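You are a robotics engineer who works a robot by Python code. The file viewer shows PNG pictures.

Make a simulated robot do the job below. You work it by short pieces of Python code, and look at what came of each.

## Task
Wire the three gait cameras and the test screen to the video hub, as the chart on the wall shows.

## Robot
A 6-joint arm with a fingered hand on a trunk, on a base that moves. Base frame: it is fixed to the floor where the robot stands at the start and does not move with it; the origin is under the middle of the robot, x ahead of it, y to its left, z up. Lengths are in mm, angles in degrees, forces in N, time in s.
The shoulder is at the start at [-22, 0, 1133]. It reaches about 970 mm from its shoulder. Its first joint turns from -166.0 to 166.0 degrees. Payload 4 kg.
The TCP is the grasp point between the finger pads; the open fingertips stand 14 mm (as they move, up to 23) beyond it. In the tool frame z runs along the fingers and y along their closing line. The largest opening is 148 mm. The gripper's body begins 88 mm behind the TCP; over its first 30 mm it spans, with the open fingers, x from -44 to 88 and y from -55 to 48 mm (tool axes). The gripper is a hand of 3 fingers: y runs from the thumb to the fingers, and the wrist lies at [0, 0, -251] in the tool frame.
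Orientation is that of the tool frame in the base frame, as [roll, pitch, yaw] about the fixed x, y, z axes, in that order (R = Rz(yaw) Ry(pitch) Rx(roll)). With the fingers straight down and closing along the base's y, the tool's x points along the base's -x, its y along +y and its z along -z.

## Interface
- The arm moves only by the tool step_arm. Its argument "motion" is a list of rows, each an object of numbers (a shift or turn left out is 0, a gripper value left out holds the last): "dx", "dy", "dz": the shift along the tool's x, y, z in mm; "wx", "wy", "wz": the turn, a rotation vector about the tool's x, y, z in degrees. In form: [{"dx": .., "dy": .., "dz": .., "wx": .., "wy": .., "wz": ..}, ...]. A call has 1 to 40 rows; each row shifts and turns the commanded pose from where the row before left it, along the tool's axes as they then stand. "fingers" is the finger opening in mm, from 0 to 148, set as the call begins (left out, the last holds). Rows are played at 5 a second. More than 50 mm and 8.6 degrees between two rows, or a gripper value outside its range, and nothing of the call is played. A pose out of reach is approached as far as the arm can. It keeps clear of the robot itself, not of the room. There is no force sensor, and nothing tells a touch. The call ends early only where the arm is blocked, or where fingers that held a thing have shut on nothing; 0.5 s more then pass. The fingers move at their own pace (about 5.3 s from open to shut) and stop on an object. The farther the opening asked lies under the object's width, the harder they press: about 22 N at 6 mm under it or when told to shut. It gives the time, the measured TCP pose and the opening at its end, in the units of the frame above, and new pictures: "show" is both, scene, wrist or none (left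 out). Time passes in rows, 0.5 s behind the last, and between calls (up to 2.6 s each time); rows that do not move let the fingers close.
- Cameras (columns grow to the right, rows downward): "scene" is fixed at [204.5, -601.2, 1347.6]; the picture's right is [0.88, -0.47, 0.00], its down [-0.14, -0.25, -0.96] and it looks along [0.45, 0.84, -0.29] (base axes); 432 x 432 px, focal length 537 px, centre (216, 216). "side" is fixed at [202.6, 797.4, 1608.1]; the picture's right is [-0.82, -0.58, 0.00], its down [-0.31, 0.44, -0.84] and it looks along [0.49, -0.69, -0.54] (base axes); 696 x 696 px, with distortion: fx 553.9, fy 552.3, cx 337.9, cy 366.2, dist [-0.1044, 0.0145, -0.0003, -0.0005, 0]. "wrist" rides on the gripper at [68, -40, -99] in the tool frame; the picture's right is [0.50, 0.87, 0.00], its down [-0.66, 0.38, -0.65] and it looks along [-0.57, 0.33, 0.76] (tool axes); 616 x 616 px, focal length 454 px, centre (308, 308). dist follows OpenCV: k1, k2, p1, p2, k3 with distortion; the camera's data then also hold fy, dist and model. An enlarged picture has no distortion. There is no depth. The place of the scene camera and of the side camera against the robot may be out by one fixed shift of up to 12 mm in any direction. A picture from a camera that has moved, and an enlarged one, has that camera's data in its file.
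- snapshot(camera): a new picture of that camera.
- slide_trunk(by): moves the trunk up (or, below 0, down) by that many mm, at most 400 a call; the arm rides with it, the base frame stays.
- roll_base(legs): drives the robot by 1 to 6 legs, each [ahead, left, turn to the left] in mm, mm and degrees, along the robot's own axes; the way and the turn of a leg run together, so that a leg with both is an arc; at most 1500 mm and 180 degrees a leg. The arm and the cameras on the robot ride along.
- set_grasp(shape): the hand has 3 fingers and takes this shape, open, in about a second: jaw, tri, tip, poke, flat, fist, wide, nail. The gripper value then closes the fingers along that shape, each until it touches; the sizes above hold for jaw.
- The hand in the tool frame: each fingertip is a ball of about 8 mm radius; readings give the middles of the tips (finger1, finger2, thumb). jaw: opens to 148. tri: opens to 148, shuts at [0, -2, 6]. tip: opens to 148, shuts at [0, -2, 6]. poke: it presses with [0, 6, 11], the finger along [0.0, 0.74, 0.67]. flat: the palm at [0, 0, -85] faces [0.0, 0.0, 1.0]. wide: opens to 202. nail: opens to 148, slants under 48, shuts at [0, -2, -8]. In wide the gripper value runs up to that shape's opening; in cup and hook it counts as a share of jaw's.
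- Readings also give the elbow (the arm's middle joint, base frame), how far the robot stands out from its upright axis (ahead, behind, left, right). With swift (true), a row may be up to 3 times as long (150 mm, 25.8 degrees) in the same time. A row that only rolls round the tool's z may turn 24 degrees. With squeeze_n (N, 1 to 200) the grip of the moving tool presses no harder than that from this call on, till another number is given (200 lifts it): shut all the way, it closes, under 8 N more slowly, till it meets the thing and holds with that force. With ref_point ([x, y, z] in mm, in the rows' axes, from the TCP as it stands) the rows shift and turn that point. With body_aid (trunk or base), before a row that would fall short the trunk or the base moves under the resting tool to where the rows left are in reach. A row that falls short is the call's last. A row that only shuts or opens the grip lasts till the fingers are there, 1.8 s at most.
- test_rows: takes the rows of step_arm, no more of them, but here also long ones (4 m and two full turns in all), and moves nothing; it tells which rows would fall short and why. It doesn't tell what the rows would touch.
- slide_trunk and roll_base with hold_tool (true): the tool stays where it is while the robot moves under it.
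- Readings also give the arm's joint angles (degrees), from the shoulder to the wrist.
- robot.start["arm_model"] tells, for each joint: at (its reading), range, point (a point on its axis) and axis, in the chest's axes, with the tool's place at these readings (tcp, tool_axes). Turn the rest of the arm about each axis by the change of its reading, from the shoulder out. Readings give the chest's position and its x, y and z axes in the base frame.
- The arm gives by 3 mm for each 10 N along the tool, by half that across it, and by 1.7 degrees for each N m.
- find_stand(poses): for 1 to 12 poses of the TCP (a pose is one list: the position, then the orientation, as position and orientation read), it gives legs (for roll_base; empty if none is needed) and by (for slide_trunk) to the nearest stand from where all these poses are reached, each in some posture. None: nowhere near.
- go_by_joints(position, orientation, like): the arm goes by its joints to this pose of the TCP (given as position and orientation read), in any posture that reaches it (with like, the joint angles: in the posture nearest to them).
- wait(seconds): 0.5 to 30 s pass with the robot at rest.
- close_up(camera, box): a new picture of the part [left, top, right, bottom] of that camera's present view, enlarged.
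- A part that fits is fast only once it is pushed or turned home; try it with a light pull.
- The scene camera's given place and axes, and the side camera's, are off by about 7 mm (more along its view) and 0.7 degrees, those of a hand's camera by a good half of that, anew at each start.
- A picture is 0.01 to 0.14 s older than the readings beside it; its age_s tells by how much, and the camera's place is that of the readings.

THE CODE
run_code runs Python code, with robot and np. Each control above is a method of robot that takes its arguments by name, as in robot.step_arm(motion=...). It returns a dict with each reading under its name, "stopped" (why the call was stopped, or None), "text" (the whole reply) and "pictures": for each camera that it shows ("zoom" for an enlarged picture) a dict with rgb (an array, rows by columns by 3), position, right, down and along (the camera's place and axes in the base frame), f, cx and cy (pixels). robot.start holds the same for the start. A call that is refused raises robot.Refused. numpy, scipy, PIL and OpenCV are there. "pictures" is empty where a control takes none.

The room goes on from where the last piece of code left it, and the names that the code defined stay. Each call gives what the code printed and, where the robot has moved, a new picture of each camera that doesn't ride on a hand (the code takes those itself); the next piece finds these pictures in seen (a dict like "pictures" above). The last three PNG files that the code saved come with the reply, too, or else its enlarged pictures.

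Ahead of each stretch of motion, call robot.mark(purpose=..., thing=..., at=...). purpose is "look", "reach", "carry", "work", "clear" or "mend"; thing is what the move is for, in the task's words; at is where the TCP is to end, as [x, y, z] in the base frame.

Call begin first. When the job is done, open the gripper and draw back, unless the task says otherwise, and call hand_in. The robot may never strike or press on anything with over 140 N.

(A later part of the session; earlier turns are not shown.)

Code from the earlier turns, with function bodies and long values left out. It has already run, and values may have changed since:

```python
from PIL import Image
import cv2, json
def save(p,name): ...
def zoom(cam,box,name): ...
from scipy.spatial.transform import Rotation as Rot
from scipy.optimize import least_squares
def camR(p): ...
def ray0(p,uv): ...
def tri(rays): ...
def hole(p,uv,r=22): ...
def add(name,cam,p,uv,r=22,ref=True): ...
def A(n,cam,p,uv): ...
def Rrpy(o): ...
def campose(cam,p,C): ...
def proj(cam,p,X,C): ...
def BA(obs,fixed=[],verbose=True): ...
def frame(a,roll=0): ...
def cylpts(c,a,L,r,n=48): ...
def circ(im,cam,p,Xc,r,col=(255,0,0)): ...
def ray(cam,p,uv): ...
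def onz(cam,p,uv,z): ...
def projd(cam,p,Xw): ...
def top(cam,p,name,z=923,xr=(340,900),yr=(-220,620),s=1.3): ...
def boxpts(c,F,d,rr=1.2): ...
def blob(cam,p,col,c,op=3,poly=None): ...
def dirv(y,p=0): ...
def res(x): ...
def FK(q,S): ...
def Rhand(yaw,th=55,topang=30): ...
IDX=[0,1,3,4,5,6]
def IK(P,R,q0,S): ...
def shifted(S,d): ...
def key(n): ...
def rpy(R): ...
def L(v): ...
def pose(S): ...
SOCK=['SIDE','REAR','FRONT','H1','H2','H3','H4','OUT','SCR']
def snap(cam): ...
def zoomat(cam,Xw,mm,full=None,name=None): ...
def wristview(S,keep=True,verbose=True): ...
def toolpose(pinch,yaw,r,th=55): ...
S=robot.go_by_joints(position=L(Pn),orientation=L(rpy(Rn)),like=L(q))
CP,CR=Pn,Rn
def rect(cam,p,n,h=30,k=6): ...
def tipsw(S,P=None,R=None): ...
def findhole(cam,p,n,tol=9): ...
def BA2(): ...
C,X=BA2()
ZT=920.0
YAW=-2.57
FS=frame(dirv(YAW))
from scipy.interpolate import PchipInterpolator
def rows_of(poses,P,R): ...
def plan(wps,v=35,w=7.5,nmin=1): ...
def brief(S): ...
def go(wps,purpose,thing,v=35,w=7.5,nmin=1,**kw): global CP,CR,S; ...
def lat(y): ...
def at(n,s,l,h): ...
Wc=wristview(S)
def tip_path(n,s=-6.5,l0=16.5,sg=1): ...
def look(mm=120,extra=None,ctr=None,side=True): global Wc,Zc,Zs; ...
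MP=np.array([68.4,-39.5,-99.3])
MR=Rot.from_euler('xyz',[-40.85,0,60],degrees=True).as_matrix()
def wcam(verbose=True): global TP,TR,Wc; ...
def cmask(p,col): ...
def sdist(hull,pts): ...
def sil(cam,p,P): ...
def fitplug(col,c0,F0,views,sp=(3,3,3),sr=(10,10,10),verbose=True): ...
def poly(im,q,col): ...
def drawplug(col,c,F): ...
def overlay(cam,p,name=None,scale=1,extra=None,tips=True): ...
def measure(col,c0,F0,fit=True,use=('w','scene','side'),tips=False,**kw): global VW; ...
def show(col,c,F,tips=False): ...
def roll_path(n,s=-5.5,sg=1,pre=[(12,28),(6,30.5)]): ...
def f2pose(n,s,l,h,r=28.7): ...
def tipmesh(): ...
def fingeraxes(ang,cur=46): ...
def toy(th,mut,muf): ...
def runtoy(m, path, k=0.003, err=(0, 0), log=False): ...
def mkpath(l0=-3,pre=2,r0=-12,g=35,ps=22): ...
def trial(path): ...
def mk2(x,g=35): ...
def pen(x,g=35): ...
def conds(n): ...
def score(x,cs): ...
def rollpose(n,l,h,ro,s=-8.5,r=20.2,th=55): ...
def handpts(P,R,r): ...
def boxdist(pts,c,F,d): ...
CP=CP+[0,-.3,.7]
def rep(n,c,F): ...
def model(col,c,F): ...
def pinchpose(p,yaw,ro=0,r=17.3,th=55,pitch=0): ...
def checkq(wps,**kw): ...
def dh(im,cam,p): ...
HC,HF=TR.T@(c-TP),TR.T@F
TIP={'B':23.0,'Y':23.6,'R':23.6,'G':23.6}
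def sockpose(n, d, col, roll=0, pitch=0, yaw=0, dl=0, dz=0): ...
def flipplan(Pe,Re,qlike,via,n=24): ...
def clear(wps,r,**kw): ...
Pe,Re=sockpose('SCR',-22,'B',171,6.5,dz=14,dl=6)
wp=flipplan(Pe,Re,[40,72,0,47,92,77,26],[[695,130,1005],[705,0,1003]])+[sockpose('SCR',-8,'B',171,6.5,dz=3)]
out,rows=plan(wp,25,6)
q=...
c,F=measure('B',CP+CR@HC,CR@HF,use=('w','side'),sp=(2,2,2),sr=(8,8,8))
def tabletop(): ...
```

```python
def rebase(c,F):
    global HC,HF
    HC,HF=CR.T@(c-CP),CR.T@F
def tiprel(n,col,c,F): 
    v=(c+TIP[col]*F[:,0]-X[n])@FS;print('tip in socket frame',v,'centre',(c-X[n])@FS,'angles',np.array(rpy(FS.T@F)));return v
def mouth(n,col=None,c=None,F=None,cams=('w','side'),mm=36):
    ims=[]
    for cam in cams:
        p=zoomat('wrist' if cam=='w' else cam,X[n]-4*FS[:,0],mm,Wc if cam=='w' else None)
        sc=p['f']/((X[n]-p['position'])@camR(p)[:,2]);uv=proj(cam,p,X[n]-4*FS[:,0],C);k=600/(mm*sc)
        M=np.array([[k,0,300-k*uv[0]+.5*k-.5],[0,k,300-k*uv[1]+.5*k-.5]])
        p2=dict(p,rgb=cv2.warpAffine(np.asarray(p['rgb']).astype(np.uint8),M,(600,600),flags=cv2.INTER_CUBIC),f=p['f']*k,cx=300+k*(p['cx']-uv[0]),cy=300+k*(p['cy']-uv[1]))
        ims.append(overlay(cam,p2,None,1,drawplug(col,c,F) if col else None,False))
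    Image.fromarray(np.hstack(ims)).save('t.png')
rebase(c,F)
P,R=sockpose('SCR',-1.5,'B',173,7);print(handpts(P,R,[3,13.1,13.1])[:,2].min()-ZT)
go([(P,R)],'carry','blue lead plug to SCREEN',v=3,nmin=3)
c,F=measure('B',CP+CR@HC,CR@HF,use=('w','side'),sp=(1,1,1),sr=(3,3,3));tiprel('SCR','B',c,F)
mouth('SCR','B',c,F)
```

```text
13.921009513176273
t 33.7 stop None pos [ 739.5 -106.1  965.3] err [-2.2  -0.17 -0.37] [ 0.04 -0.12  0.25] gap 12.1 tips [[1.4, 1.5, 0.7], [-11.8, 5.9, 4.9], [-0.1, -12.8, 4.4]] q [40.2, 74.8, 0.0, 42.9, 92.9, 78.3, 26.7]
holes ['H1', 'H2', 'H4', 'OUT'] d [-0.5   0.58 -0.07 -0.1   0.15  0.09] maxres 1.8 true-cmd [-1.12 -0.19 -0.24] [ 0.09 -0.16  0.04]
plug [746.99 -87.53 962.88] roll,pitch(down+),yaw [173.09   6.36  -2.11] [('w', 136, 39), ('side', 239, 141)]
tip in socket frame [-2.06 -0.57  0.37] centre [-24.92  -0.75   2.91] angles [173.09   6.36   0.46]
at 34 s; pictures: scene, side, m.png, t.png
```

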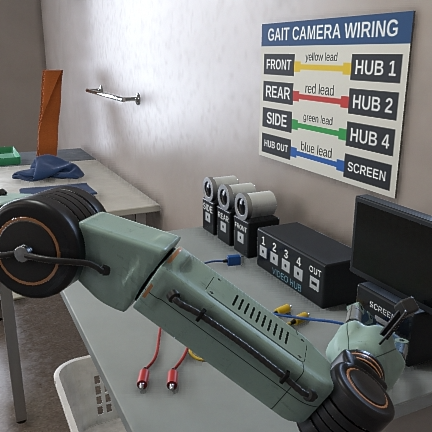

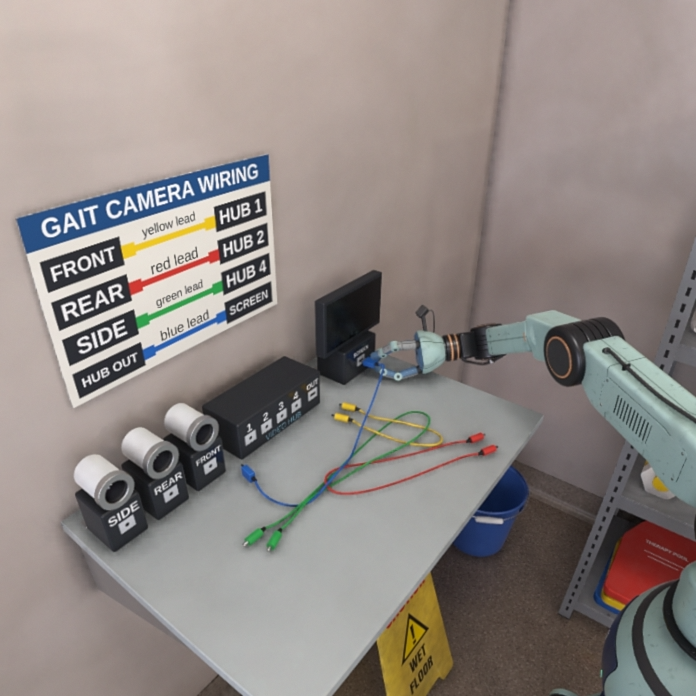

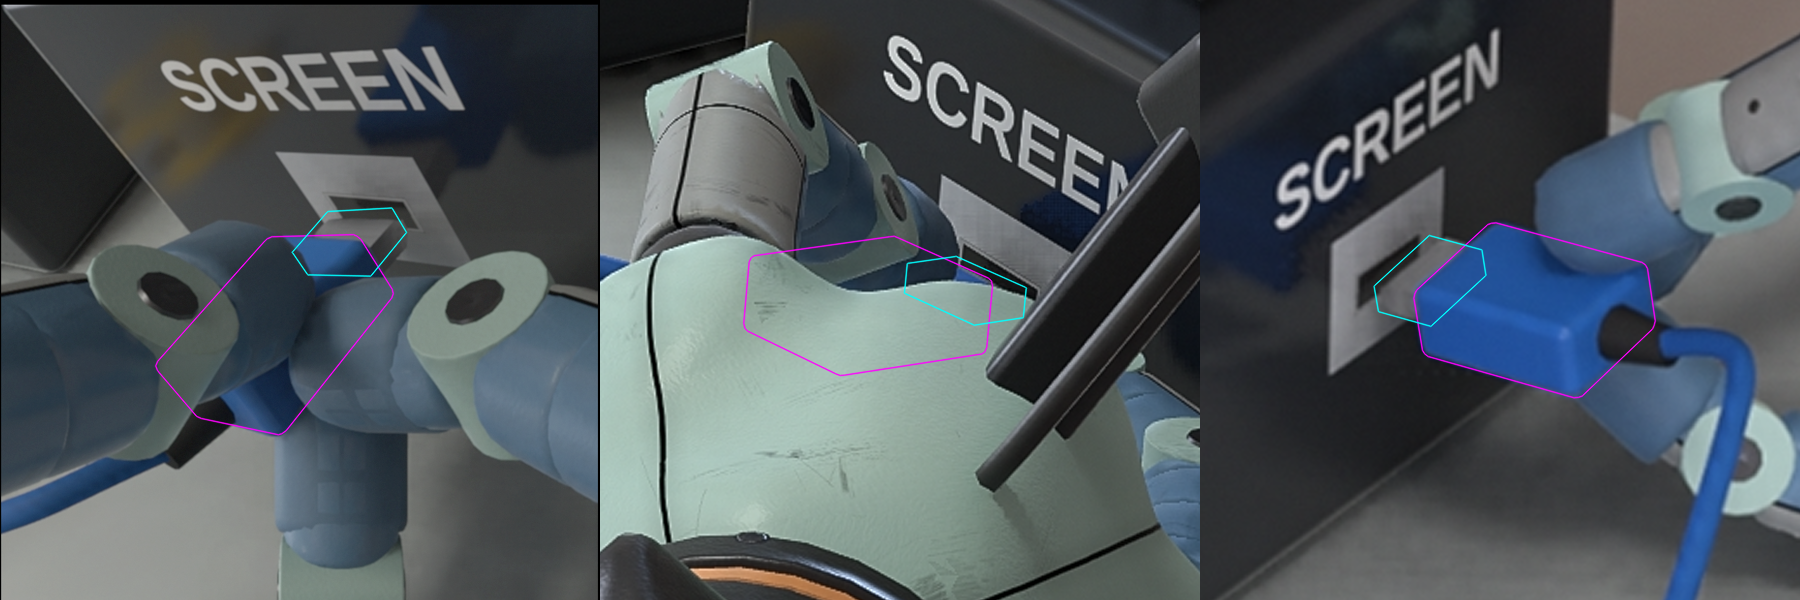

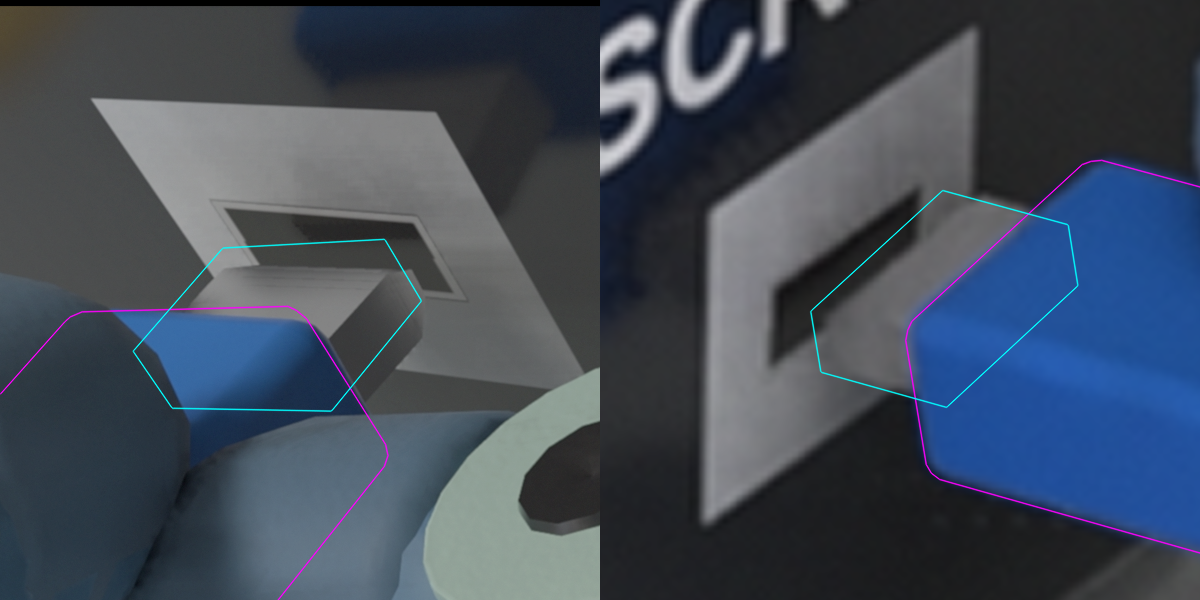

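```python
def plate_edges(cam,p,n,rng_=2.2):
    # points of the plate's outline found in the picture: (two 3D points of the edge, pixel)
    im=cv2.GaussianBlur(np.asarray(p['rgb']).astype(np.float32),(0,0),.8);out=[];hw,hh=13.55,11.0;o=X[n]+.3*FS[:,0];ts=np.arange(-rng_-.6,rng_+.6,.05)
    for nv,tv,a,b in[(FS[:,1],FS[:,2],hw,hh),(-FS[:,1],FS[:,2],hw,hh),(FS[:,2],FS[:,1],hh,hw),(-FS[:,2],FS[:,1],hh,hw)]:
        e=[]
        for u in np.linspace(-b+2.5,b-2.5,9):
            uv=proj(cam,p,o+u*tv+(a+ts)[:,None]*nv,C)
            if uv.min()<2 or uv.max()>im.shape[0]-2: continue
            pr=cv2.remap(im,(uv[None,:,0]-.5).astype(np.float32),(uv[None,:,1]-.5).astype(np.float32),cv2.INTER_LINEAR)[0];g=pr.mean(1)
            d=g[:-16]-g[16:];i=int(d.argmax())+8;a_,b_=pr[i-8],pr[i+8]
            if g[i-8]<1.8*g[i+8] or d.max()<25 or np.ptp(a_)>.18*a_.max() or np.ptp(b_)>14: continue
            seg=g[i-8:i+9];t=ts[i-8]+.05*(np.clip((seg-g[i+8])/(g[i-8]-g[i+8]),0,1).sum()-.5);e.append((u,t))
        if len(e)>=3:
            e=np.array(e);e=e[np.abs(e[:,1]-np.median(e[:,1]))<.2]
            if len(e)>=3: out+=[(o+a*nv+(u-1)*tv,o+a*nv+(u+1)*tv,proj(cam,p,o+u*tv+(a+t)*nv,C)) for u,t in e]
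    return out
def linedist(a,b,q): e=b-a;return (e[...,0]*(q-a)[...,1]-e[...,1]*(q-a)[...,0])/np.linalg.norm(e,axis=-1)
def wcam(verbose=True):
    global Wc,TP,TR
    Wc=snap('wrist');o=[];pics=[];E=[]
    for n in SOCK:
        p=zoomat('wrist',X[n],50,Wc)
        if p is None: continue
        b=findhole('wrist',p,n);pics.append((n,p))
        if b is not None: o.append((n,p,b[0]))
    Pm,Rm=pose(S)
    def tcp(d):
        oc,Rc=campose('w',Wc,{'w':d});R=Rc@MR.T;return oc-R@MP,R
    def res(d):
        P,R=tcp(d);r=list(d[:3]/.6)+list(d[3:]/.15)+list((P-Pm)/.6)+list(np.degrees(Rot.from_matrix(R@Rm.T).as_rotvec())/.15);Cw={'w':C['wrist']+d}
        for n,p,q in o: r+=list((proj('w',p,X[n],Cw)-q)/(.12*p['f']/np.linalg.norm(X[n]-Wc['position'])))
        for n,p,a,b,q in E: r+=list(linedist(proj('w',p,a,Cw),proj('w',p,b,Cw),q)/(.3*p['f']/np.linalg.norm(X[n]-Wc['position'])))
        return r
    s=least_squares(res,np.zeros(6),loss='soft_l1',f_scale=2);C['w']=C['wrist']+s.x
    for n,p in pics:
        e=plate_edges('w',p,n)
        if e: E.append((n,p)+tuple(np.array(v) for v in zip(*e)))
    s=least_squares(res,s.x,loss='soft_l1',f_scale=2);C['w']=C['wrist']+s.x;TP,TR=tcp(s.x)
    if verbose: print('holes',[t[0] for t in o],'edges',[(t[0],len(t[2])) for t in E],'d',s.x,'maxres',np.abs(s.fun).max().round(1),'true-cmd',TP-CP,np.degrees(Rot.from_matrix(TR@CR.T).as_rotvec()))
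def crop(cam,p,Xc,mm,ref=None):
    sc=p['f']/(((Xc if ref is None else ref)-p['position'])@camR(p)[:,2]);uv=proj(cam,p,Xc,C);k=600/(mm*sc)
    M=np.array([[k,0,300-k*uv[0]+.5*k-.5],[0,k,300-k*uv[1]+.5*k-.5]])
    return dict(p,rgb=cv2.warpAffine(np.asarray(p['rgb']).astype(np.uint8),M,(600,600),flags=cv2.INTER_CUBIC),f=p['f']*k,cx=300+k*(p['cx']-uv[0]),cy=300+k*(p['cy']-uv[1]))
Xc=X['SCR']-4*FS[:,0]
pw=crop('w',zoomat('wrist',Xc,36,Wc),Xc,36,X['SCR']);ps=crop('side',zoomat('side',Xc,36),Xc,36,X['SCR'])
wcam()
Image.fromarray(np.hstack([overlay('w',pw,None,1.6,None,False),overlay('side',ps,None,1.6,None,False)])).save('t.png')
c,F=fitplug('B',c,F,[v for v in VW if v[0]=='side'],sp=(.7,.7,.7),sr=(8,8,8));tiprel('SCR','B',c,F);show('B',c,F)
```

```text
holes ['H1', 'H2', 'H4', 'OUT'] edges [('H2', 3), ('H4', 9), ('OUT', 14), ('SCR', 24)] d [-0.69  0.65  0.18 -0.08  0.16  0.09] maxres 1.7 true-cmd [-1.18  0.09 -0.33] [ 0.1  -0.19 -0.01]
plug [747.05 -87.52 963.04] roll,pitch(down+),yaw [172.65   4.2    2.33] [('side', 239, 121)]
tip in socket frame [-2.01  1.22  1.39] centre [-24.87  -0.74   3.07] angles [172.65   4.2    4.9 ]
at 34 s; pictures: t.png, m.png
```

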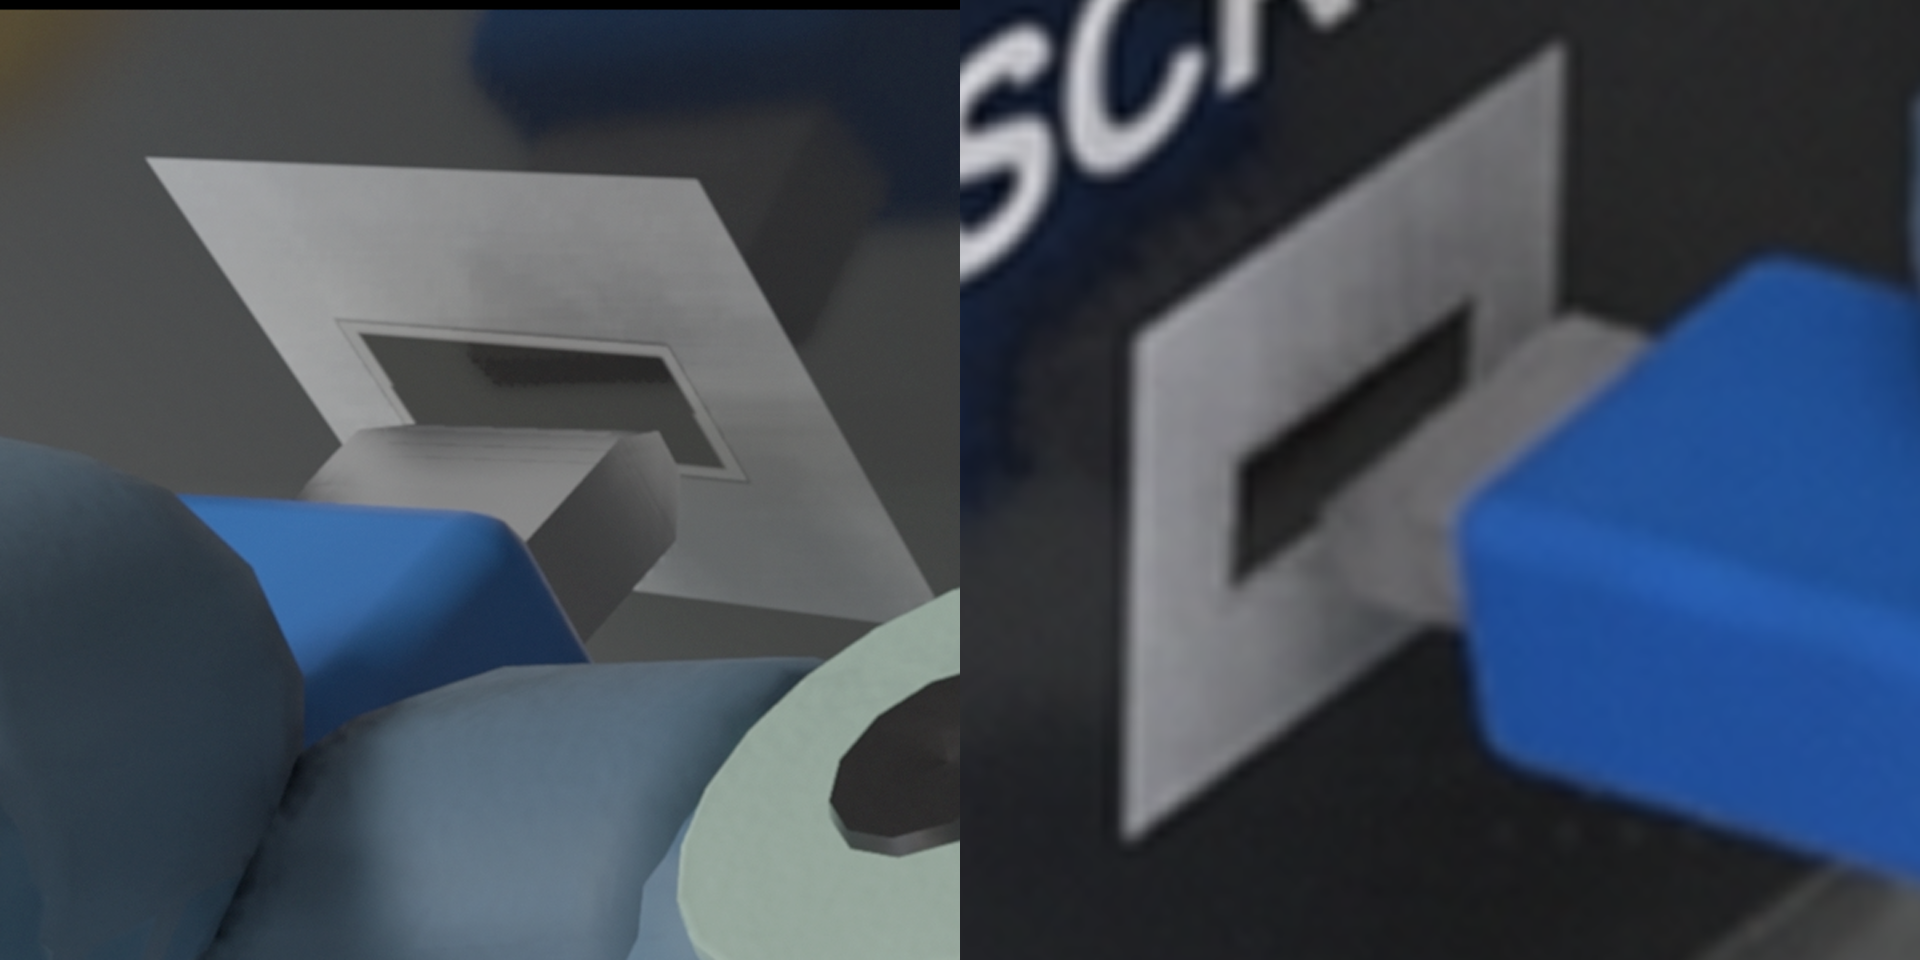

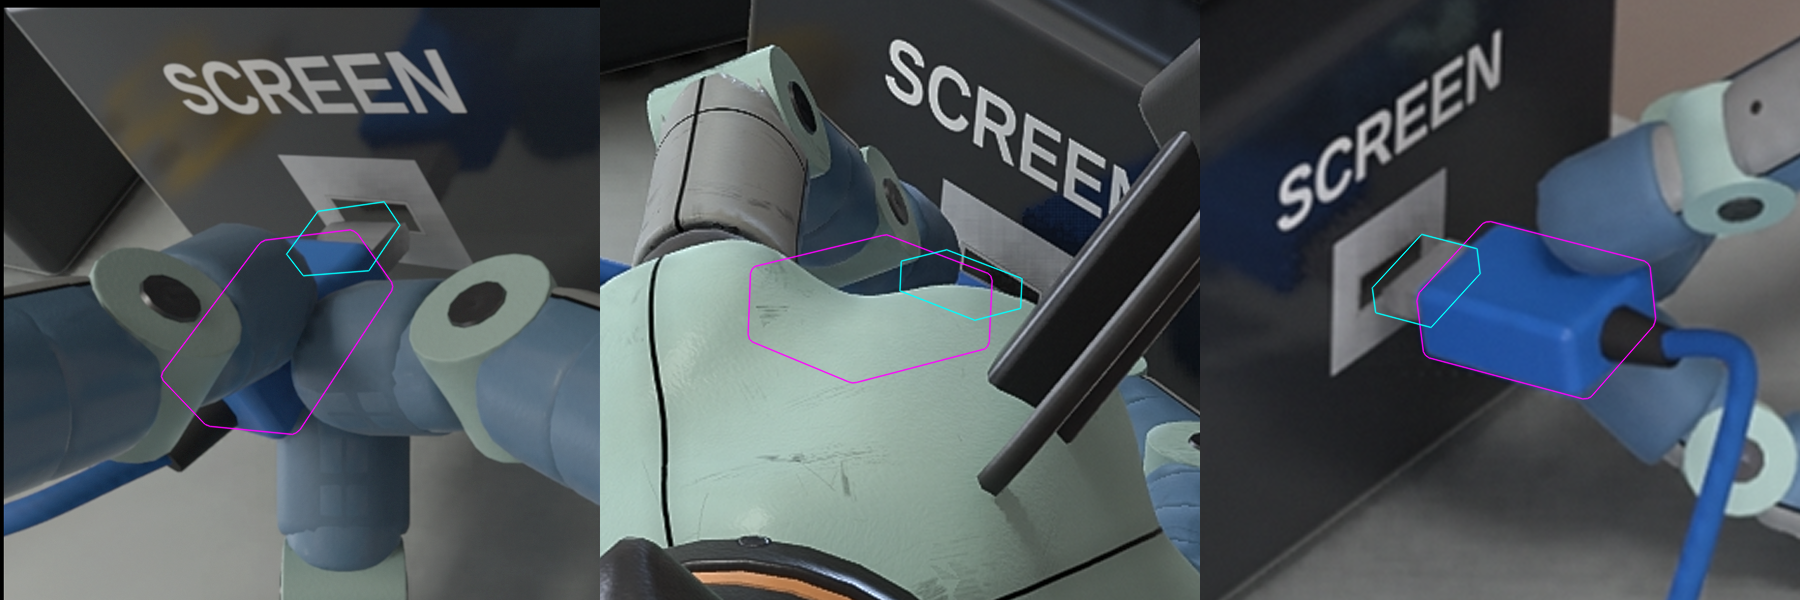

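```python
mw=crop('w',VW[0][1],c+6*F[:,0],85,c);ms=crop('side',VW[2][1],c+6*F[:,0],85,c)
def manual_blue(c0,F0,sils,lines,pts,fixdims=None):
    # F0: x along the plug, y across its width, z across its thickness; (sy,sz) name a long edge of the blade
    d0=np.array([27.2,20,11,7,2.25,21]) if fixdims is None else fixdims;sd=np.array([.4,.3,.3,.3,.3,1.5])*(1 if fixdims is None else .05)
    def res(x):
        c=c0+x[:3];F=F0@Rot.from_rotvec(np.radians(x[3:6])).as_matrix();d=x[6:];P=boxpts(c,F,d[:3]);r=[]
        sc=lambda p:p['f']/((c0-p['position'])@camR(p)[:,2])*.1
        for cam,p,q in sils: r+=list(sdist(sil(cam,p,P),np.array(q,float))/sc(p))
        for cam,p,(sy,sz),q in lines: r+=list(linedist(proj(cam,p,c+F@[14,sy*d[3],sz*d[4]],C),proj(cam,p,c+F@[21,sy*d[3],sz*d[4]],C),np.array(q,float))/sc(p))
        for cam,p,(sy,sz),q in pts: r+=list((proj(cam,p,c+F@[d[5],sy*d[3],sz*d[4]],C)-q)/sc(p)/2)
        return np.r_[r,(d-d0)/sd,x[:3]/3,x[3:6]/10]
    s=least_squares(res,np.r_[np.zeros(6),d0],loss='soft_l1');x=s.x
    print('dims',x[6:],'res',s.fun.round(1));return c0+x[:3],F0@Rot.from_rotvec(np.radians(x[3:6])).as_matrix(),x[6:]
k=lambda *a:np.array(a,float)/1.6
# plug roll is near 180, so +y is right and -z is up
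c,F,BD=manual_blue(c,F,[('w',pw,k((185,494),(470,510),(497,519),(530,548),(590,657))),('side',ps,k((505,497),(790,262),(820,255),(940,288),(497,530),(528,745),(555,765),(940,872))),
 ('side',ms,[(370,394),(380,394),(455,318),(447,268),(441,260)]),('w',mw,[(270,434),(240,430)])],
 [('w',pw,(1,-1),k((527,540),(612,449))),('w',pw,(1,1),k((583,640),(675,538))),('w',pw,(-1,-1),k((303,492),(340,447))),('side',ps,(1,-1),k((620,313),(685,333))),('side',ps,(-1,1),k((400,605),(495,630)))],
 [('w',pw,(1,-1),k(615,446)),('w',pw,(1,1),k(675,538)),('side',ps,(1,-1),k(617,313)),('side',ps,(-1,1),k(395,603))])
tiprel('SCR','B',c,F)
print('tip corner',F.T@(tri([ray('w',pw,k(657,432)),ray('side',ps,k(575,335))])[0]-c))
show('B',c,F);mouth('SCR','B',c,F)
```

```text
dims [27.13 20.26 11.65  7.25  2.18 20.66] res [-0.6 -3.2 -2.3  1.4  0.6  0.9  0.   0.4 -0.  -0.7  2.5  0.7  0.1 -1.4  0.1 -1.  -1.   1.2  0.1  5.9 -0.2  0.2 -0.2 -0.1  1.1 -0.5  1.1  0.3 -0.3  0.3  1.1
 -1.4  0.1 -0.1  0.3  0.5  1.9  0.5 -0.2  0.9  2.2  0.8 -0.2 -0.2  0.  -0.1 -0.   0.2 -0.4  0.6]
tip in socket frame [-1.99 -1.7  -0.13] centre [-24.77  -1.02   3.  ] angles [173.84   7.83  -1.7 ]
tip corner [22.52  6.77 -1.05]
at 34 s; pictures: m.png, t.png
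```

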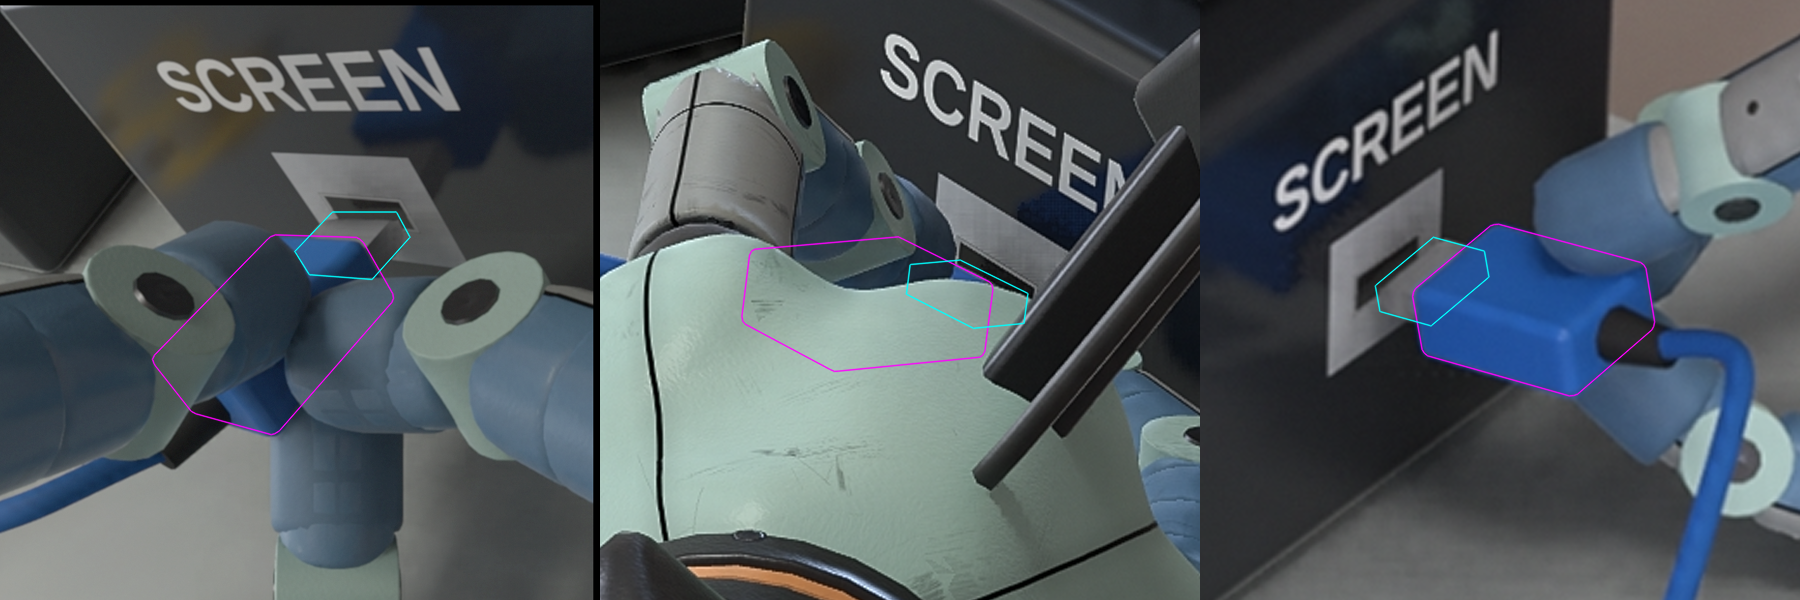

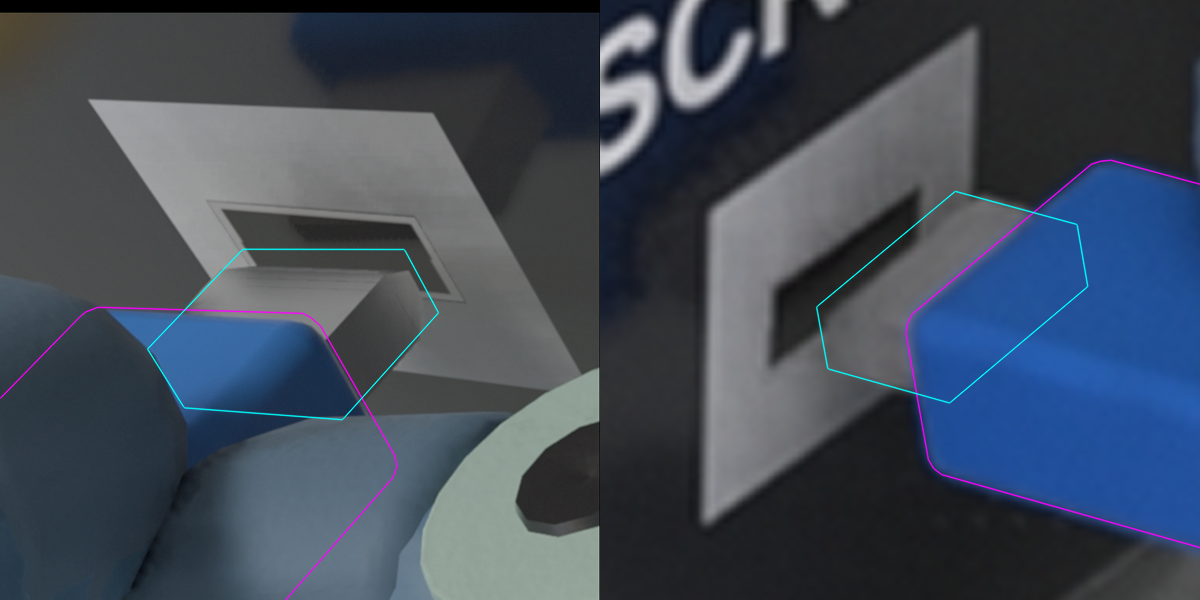

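```python
def model(col,c,F): return boxpts(c,F,(27.1,20.25,11.5)) if col=='B' else cylpts(c,F[:,0],28.5,7.05)
rebase(c,F);HCt,HFt=TR.T@(c-TP),TR.T@F
wp=[sockpose('SCR',-1,'B',174,7.2),sockpose('SCR',4,'B',174,7,dz=-.2)];print(handpts(*wp[-1],[3,13.1,13.1])[:,2].min()-ZT)
go(wp,'work','blue lead plug into SCREEN',v=1.5)
c,F=measure('B',CP+CR@HC,CR@HF,fit=False);c,F=TP+TR@HCt,TR@HFt;tiprel('SCR','B',c,F);show('B',c,F)
mouth('SCR','B',c,F)
```

```text
12.680799212363695
t 35.8 stop None pos [ 746.1 -106.2  965. ] err [-2.07 -0.86 -0.16] [ 0.12 -0.05  0.08] gap 12.6 tips [[1.4, 1.5, 0.7], [-11.8, 5.9, 4.9], [-0.1, -12.8, 4.4]] q [39.9, 78.3, 0.0, 35.5, 92.0, 79.4, 30.0]
holes ['H4', 'OUT'] edges [('OUT', 15), ('SCR', 17)] d [0.21 0.01 0.52 0.09 0.12 0.15] maxres 2.0 true-cmd [-1.57 -0.68  0.48] [ 0.12 -0.1  -0.21]
tip in socket frame [ 3.7  -0.85  0.59] centre [-19.13  -0.76   3.43] angles [174.02   7.08  -0.2 ]
at 36 s; pictures: scene, side, m.png, t.png
```

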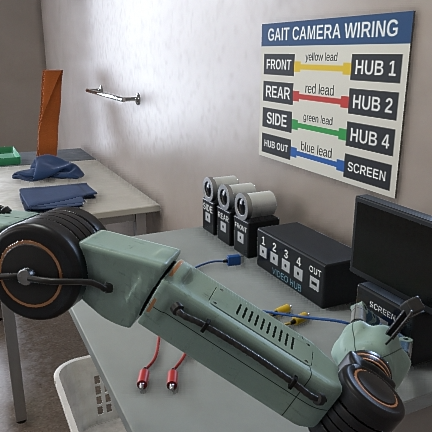

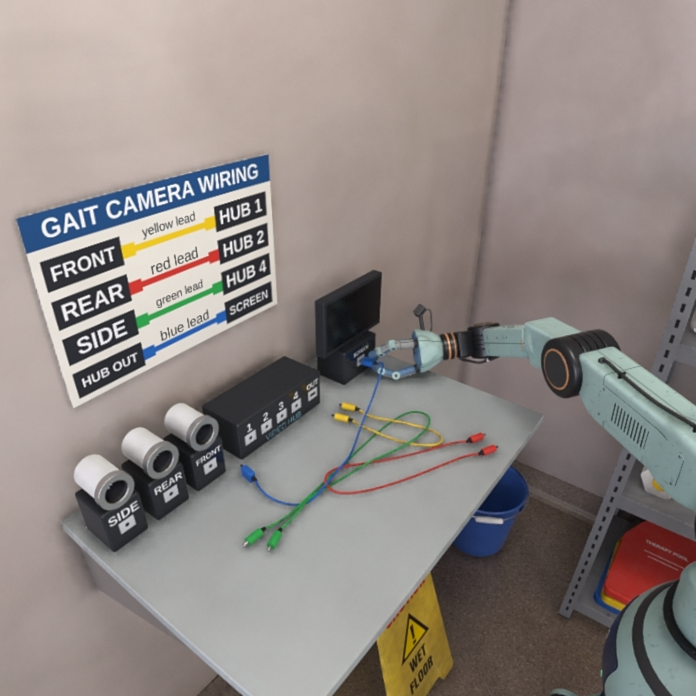

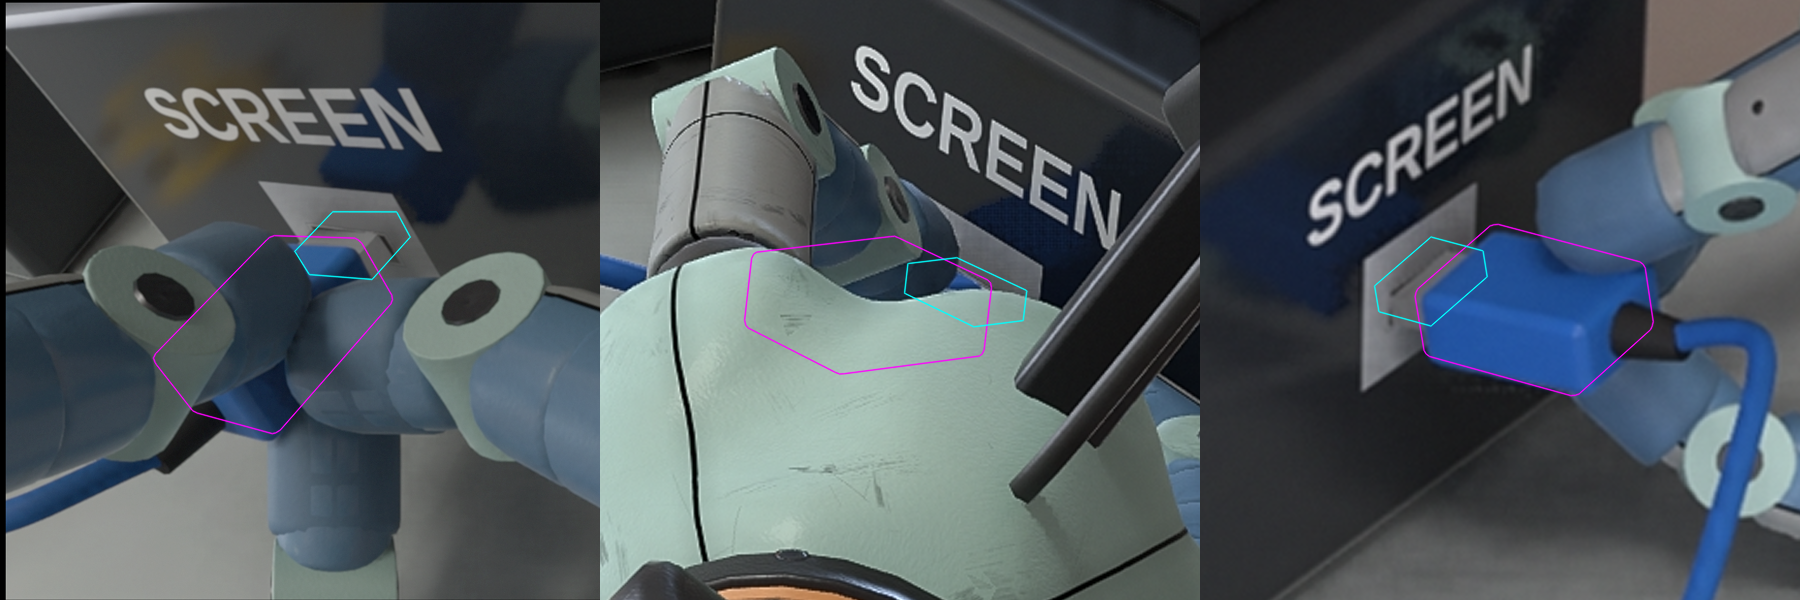

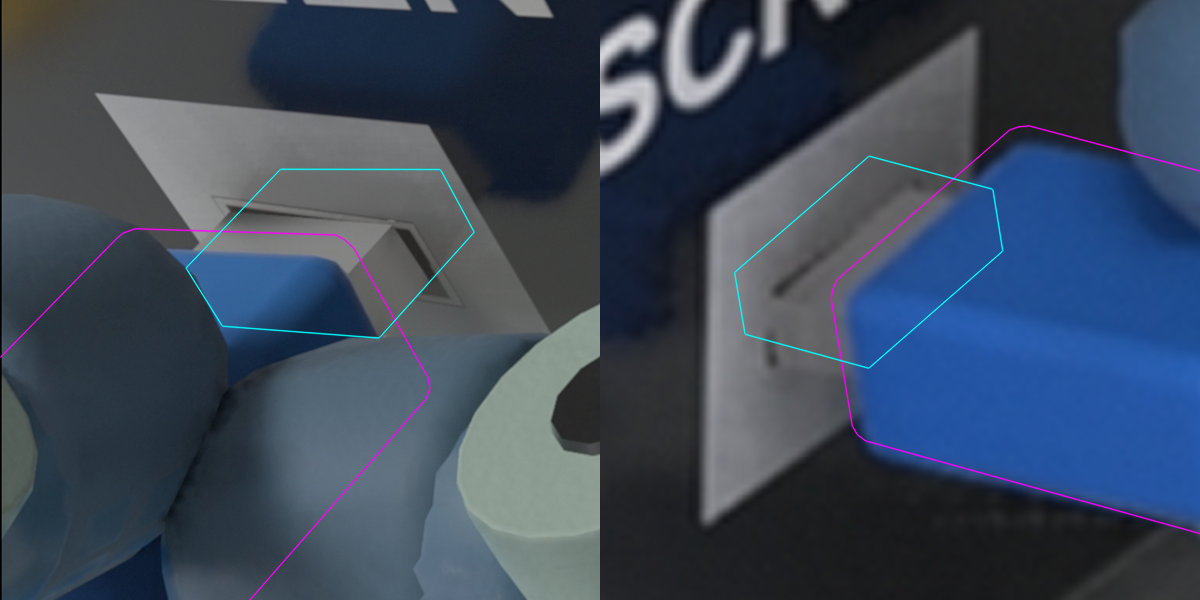

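```python
wp=[sockpose('SCR',4.7,'B',177,7,dz=0,dl=.5)];print(handpts(*wp[-1],[3,13.1,13.1])[:,2].min()-ZT)
go(wp,'work','blue lead plug into SCREEN',v=1.5,w=1.5,fingers=6,squeeze_n=14)
c,F=measure('B',CP+CR@HC,CR@HF,fit=False);c,F=TP+TR@HCt,TR@HFt;tiprel('SCR','B',c,F);show('B',c,F)
mouth('SCR','B',c,F)
overlay('side',zoomat('side',c-[30,10,20],100),'z1.png',1.5,None,False);
```

```text
11.184547859358076
t 36.6 stop None pos [ 746.5 -105.8  964.2] err [-2.27 -0.86 -0.2 ] [-0.19 -0.22 -0.04] gap 11.8 tips [[-1.3, -0.3, 0.8], [-10.9, 6.4, 4.6], [-0.1, -12.8, 4.4]] q [39.9, 79.5, 0.0, 34.6, 93.8, 80.2, 31.3]
holes ['H4', 'OUT'] edges [('H4', 5), ('OUT', 15), ('SCR', 15)] d [-0.2   0.09  0.73  0.14  0.13  0.13] maxres 1.2 true-cmd [-2.21 -0.75 -0.08] [-0.26 -0.21 -0.19]
tip in socket frame [ 3.77 -0.49  0.17] centre [-19.06  -0.4    2.96] angles [176.64   6.96  -0.22]
at 37 s; pictures: scene, side, m.png, t.png, z1.png
```

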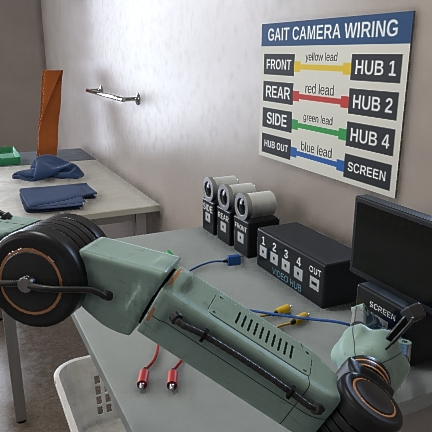

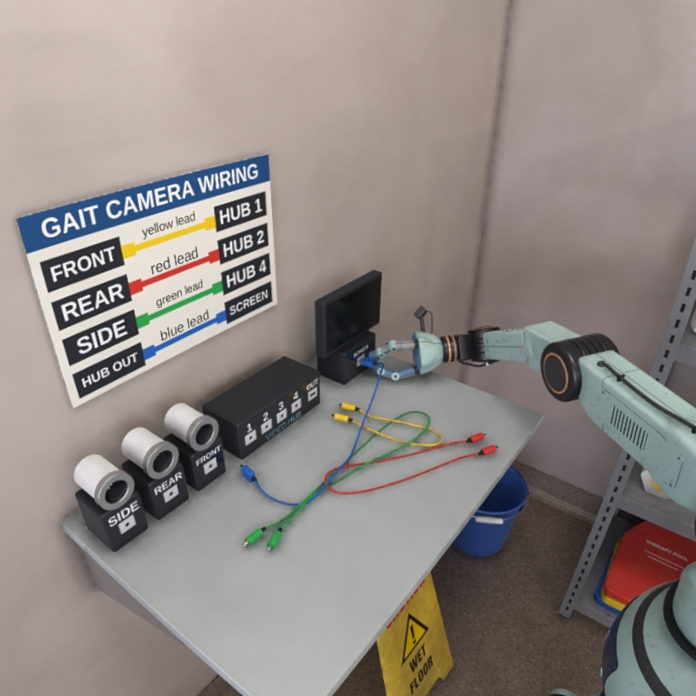

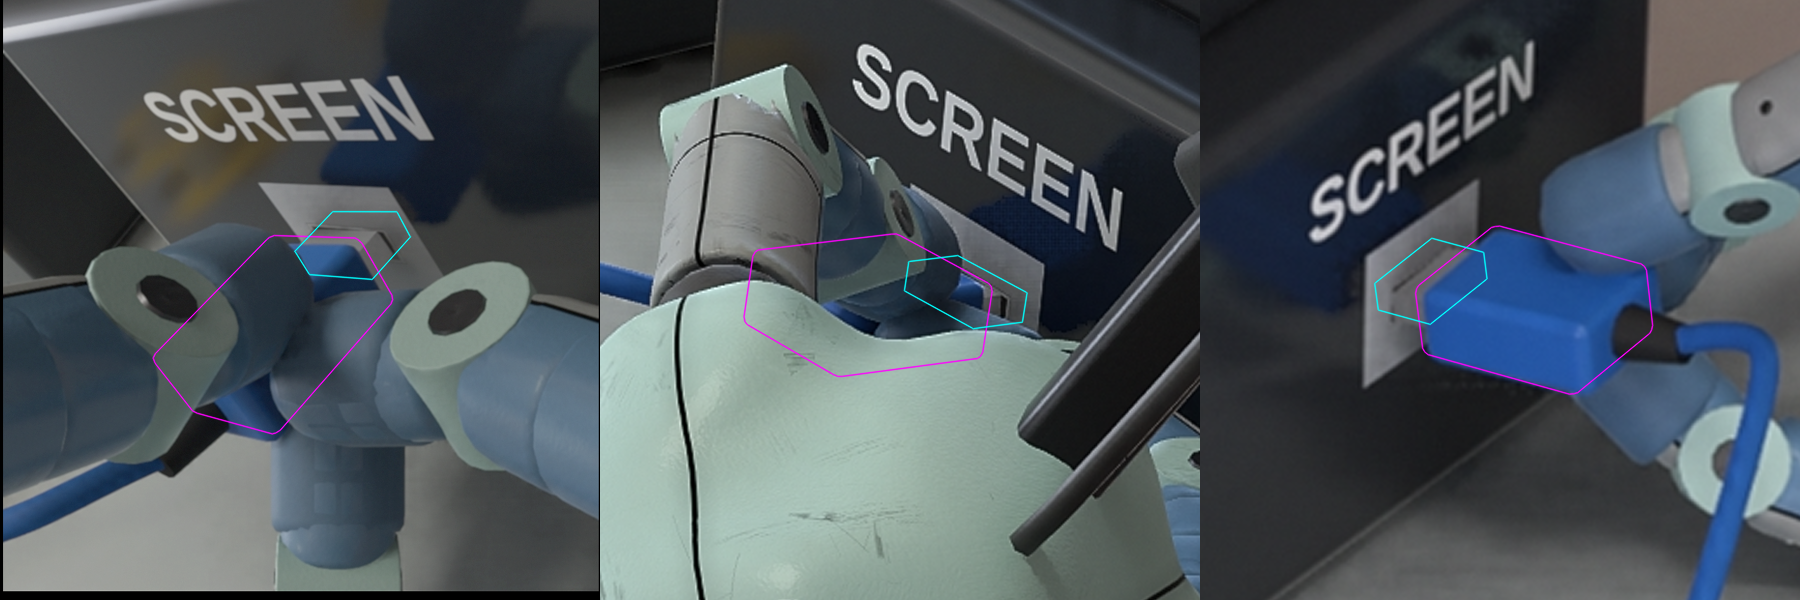

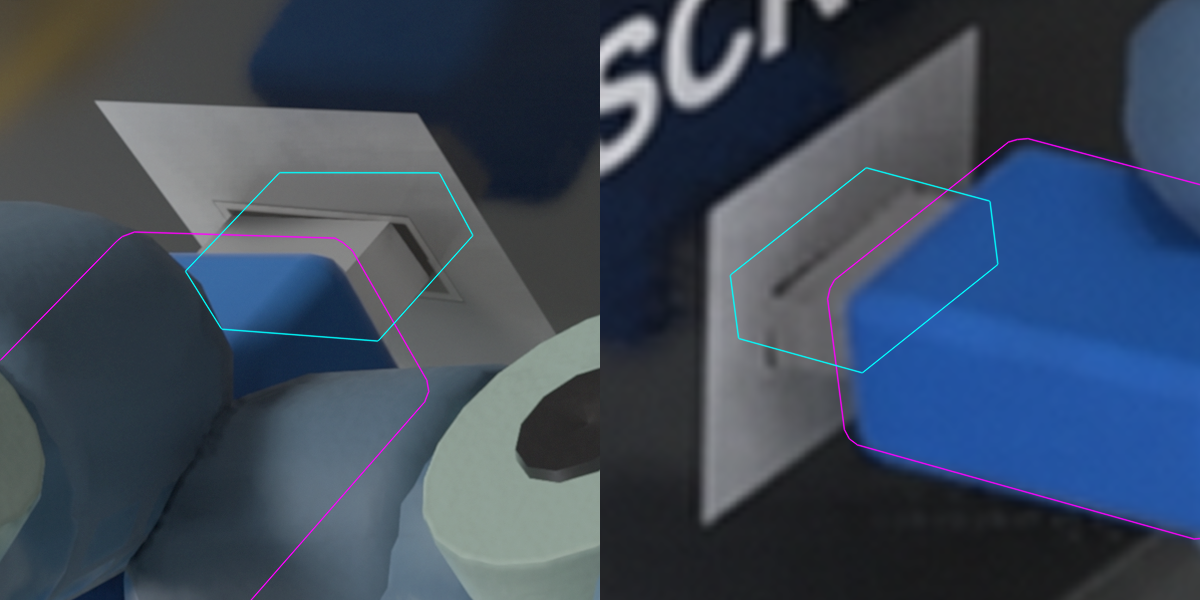

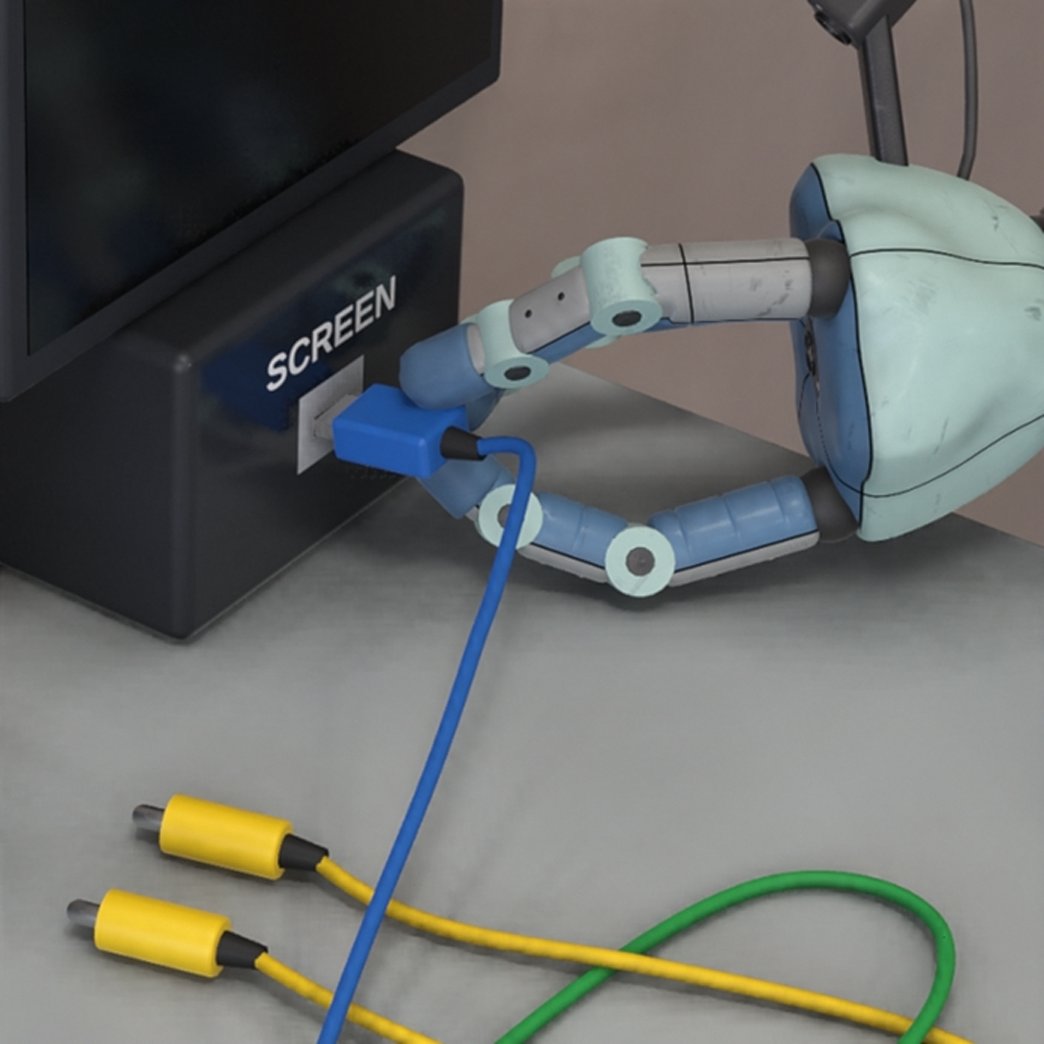

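```python
def crops(n,c,F):
    Xc=X[n]-4*FS[:,0];d=dict(VW)
    return crop('w',zoomat('wrist',Xc,36,Wc),Xc,36,X[n]),crop('side',zoomat('side',Xc,36),Xc,36,X[n]),crop('w',d['w'],c+6*F[:,0],85,c),crop('side',d['side'],c+6*F[:,0],85,c)
pw,ps,mw,ms=crops('SCR',c,F)
c2,F2,_=manual_blue(c,F,[('w',pw,[(175,254),(315,254),(333,262),(392,368)]),('side',ps,[(250,303),(420,151),(438,150),(520,180),(248,320),(265,445),(285,462),(480,510)]),
 ('side',ms,[(388,392),(460,310),(454,280)]),('w',mw,[(272,440),(250,436)])],
 [('w',pw,(1,-1),[(346,268),(391,222)]),('w',pw,(1,1),[(385,345),(432,292)]),('w',pw,(-1,-1),[(198,252),(232,222)]),('side',ps,(-1,1),[(195,365),(245,377)])],[],BD)
tiprel('SCR','B',c2,F2)
for t in tipsw(S,TP,TR): print(F2.T@(t-c2))
show('B',c2,F2);mouth('SCR','B',c2,F2)
```

```text
dims [27.13 20.25 11.65  7.24  2.19 20.66] res [-1.2  0.4  0.7 -0.9 -1.6  0.7 -0.8 -7.3 -0.5 -0.1  1.   0.8 -3.1  1.6 -1.7  0.2 -1.4 -4.6 -3.3  3.1  3.  -1.4  0.8  0.9  1.1 -0.3 -0.  -0.1 -0.1  0.4  0.
 -0.5  0.   0.   0.  -0.1 -0.1]
tip in socket frame [ 2.3   0.15 -0.05] centre [-20.49  -0.33   3.05] angles [177.14   7.74   1.19]
[-4.77 17.04  0.65]
[-4.56 10.98 11.36]
[ -6.04  10.55 -10.61]
at 37 s; pictures: m.png, t.png
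```

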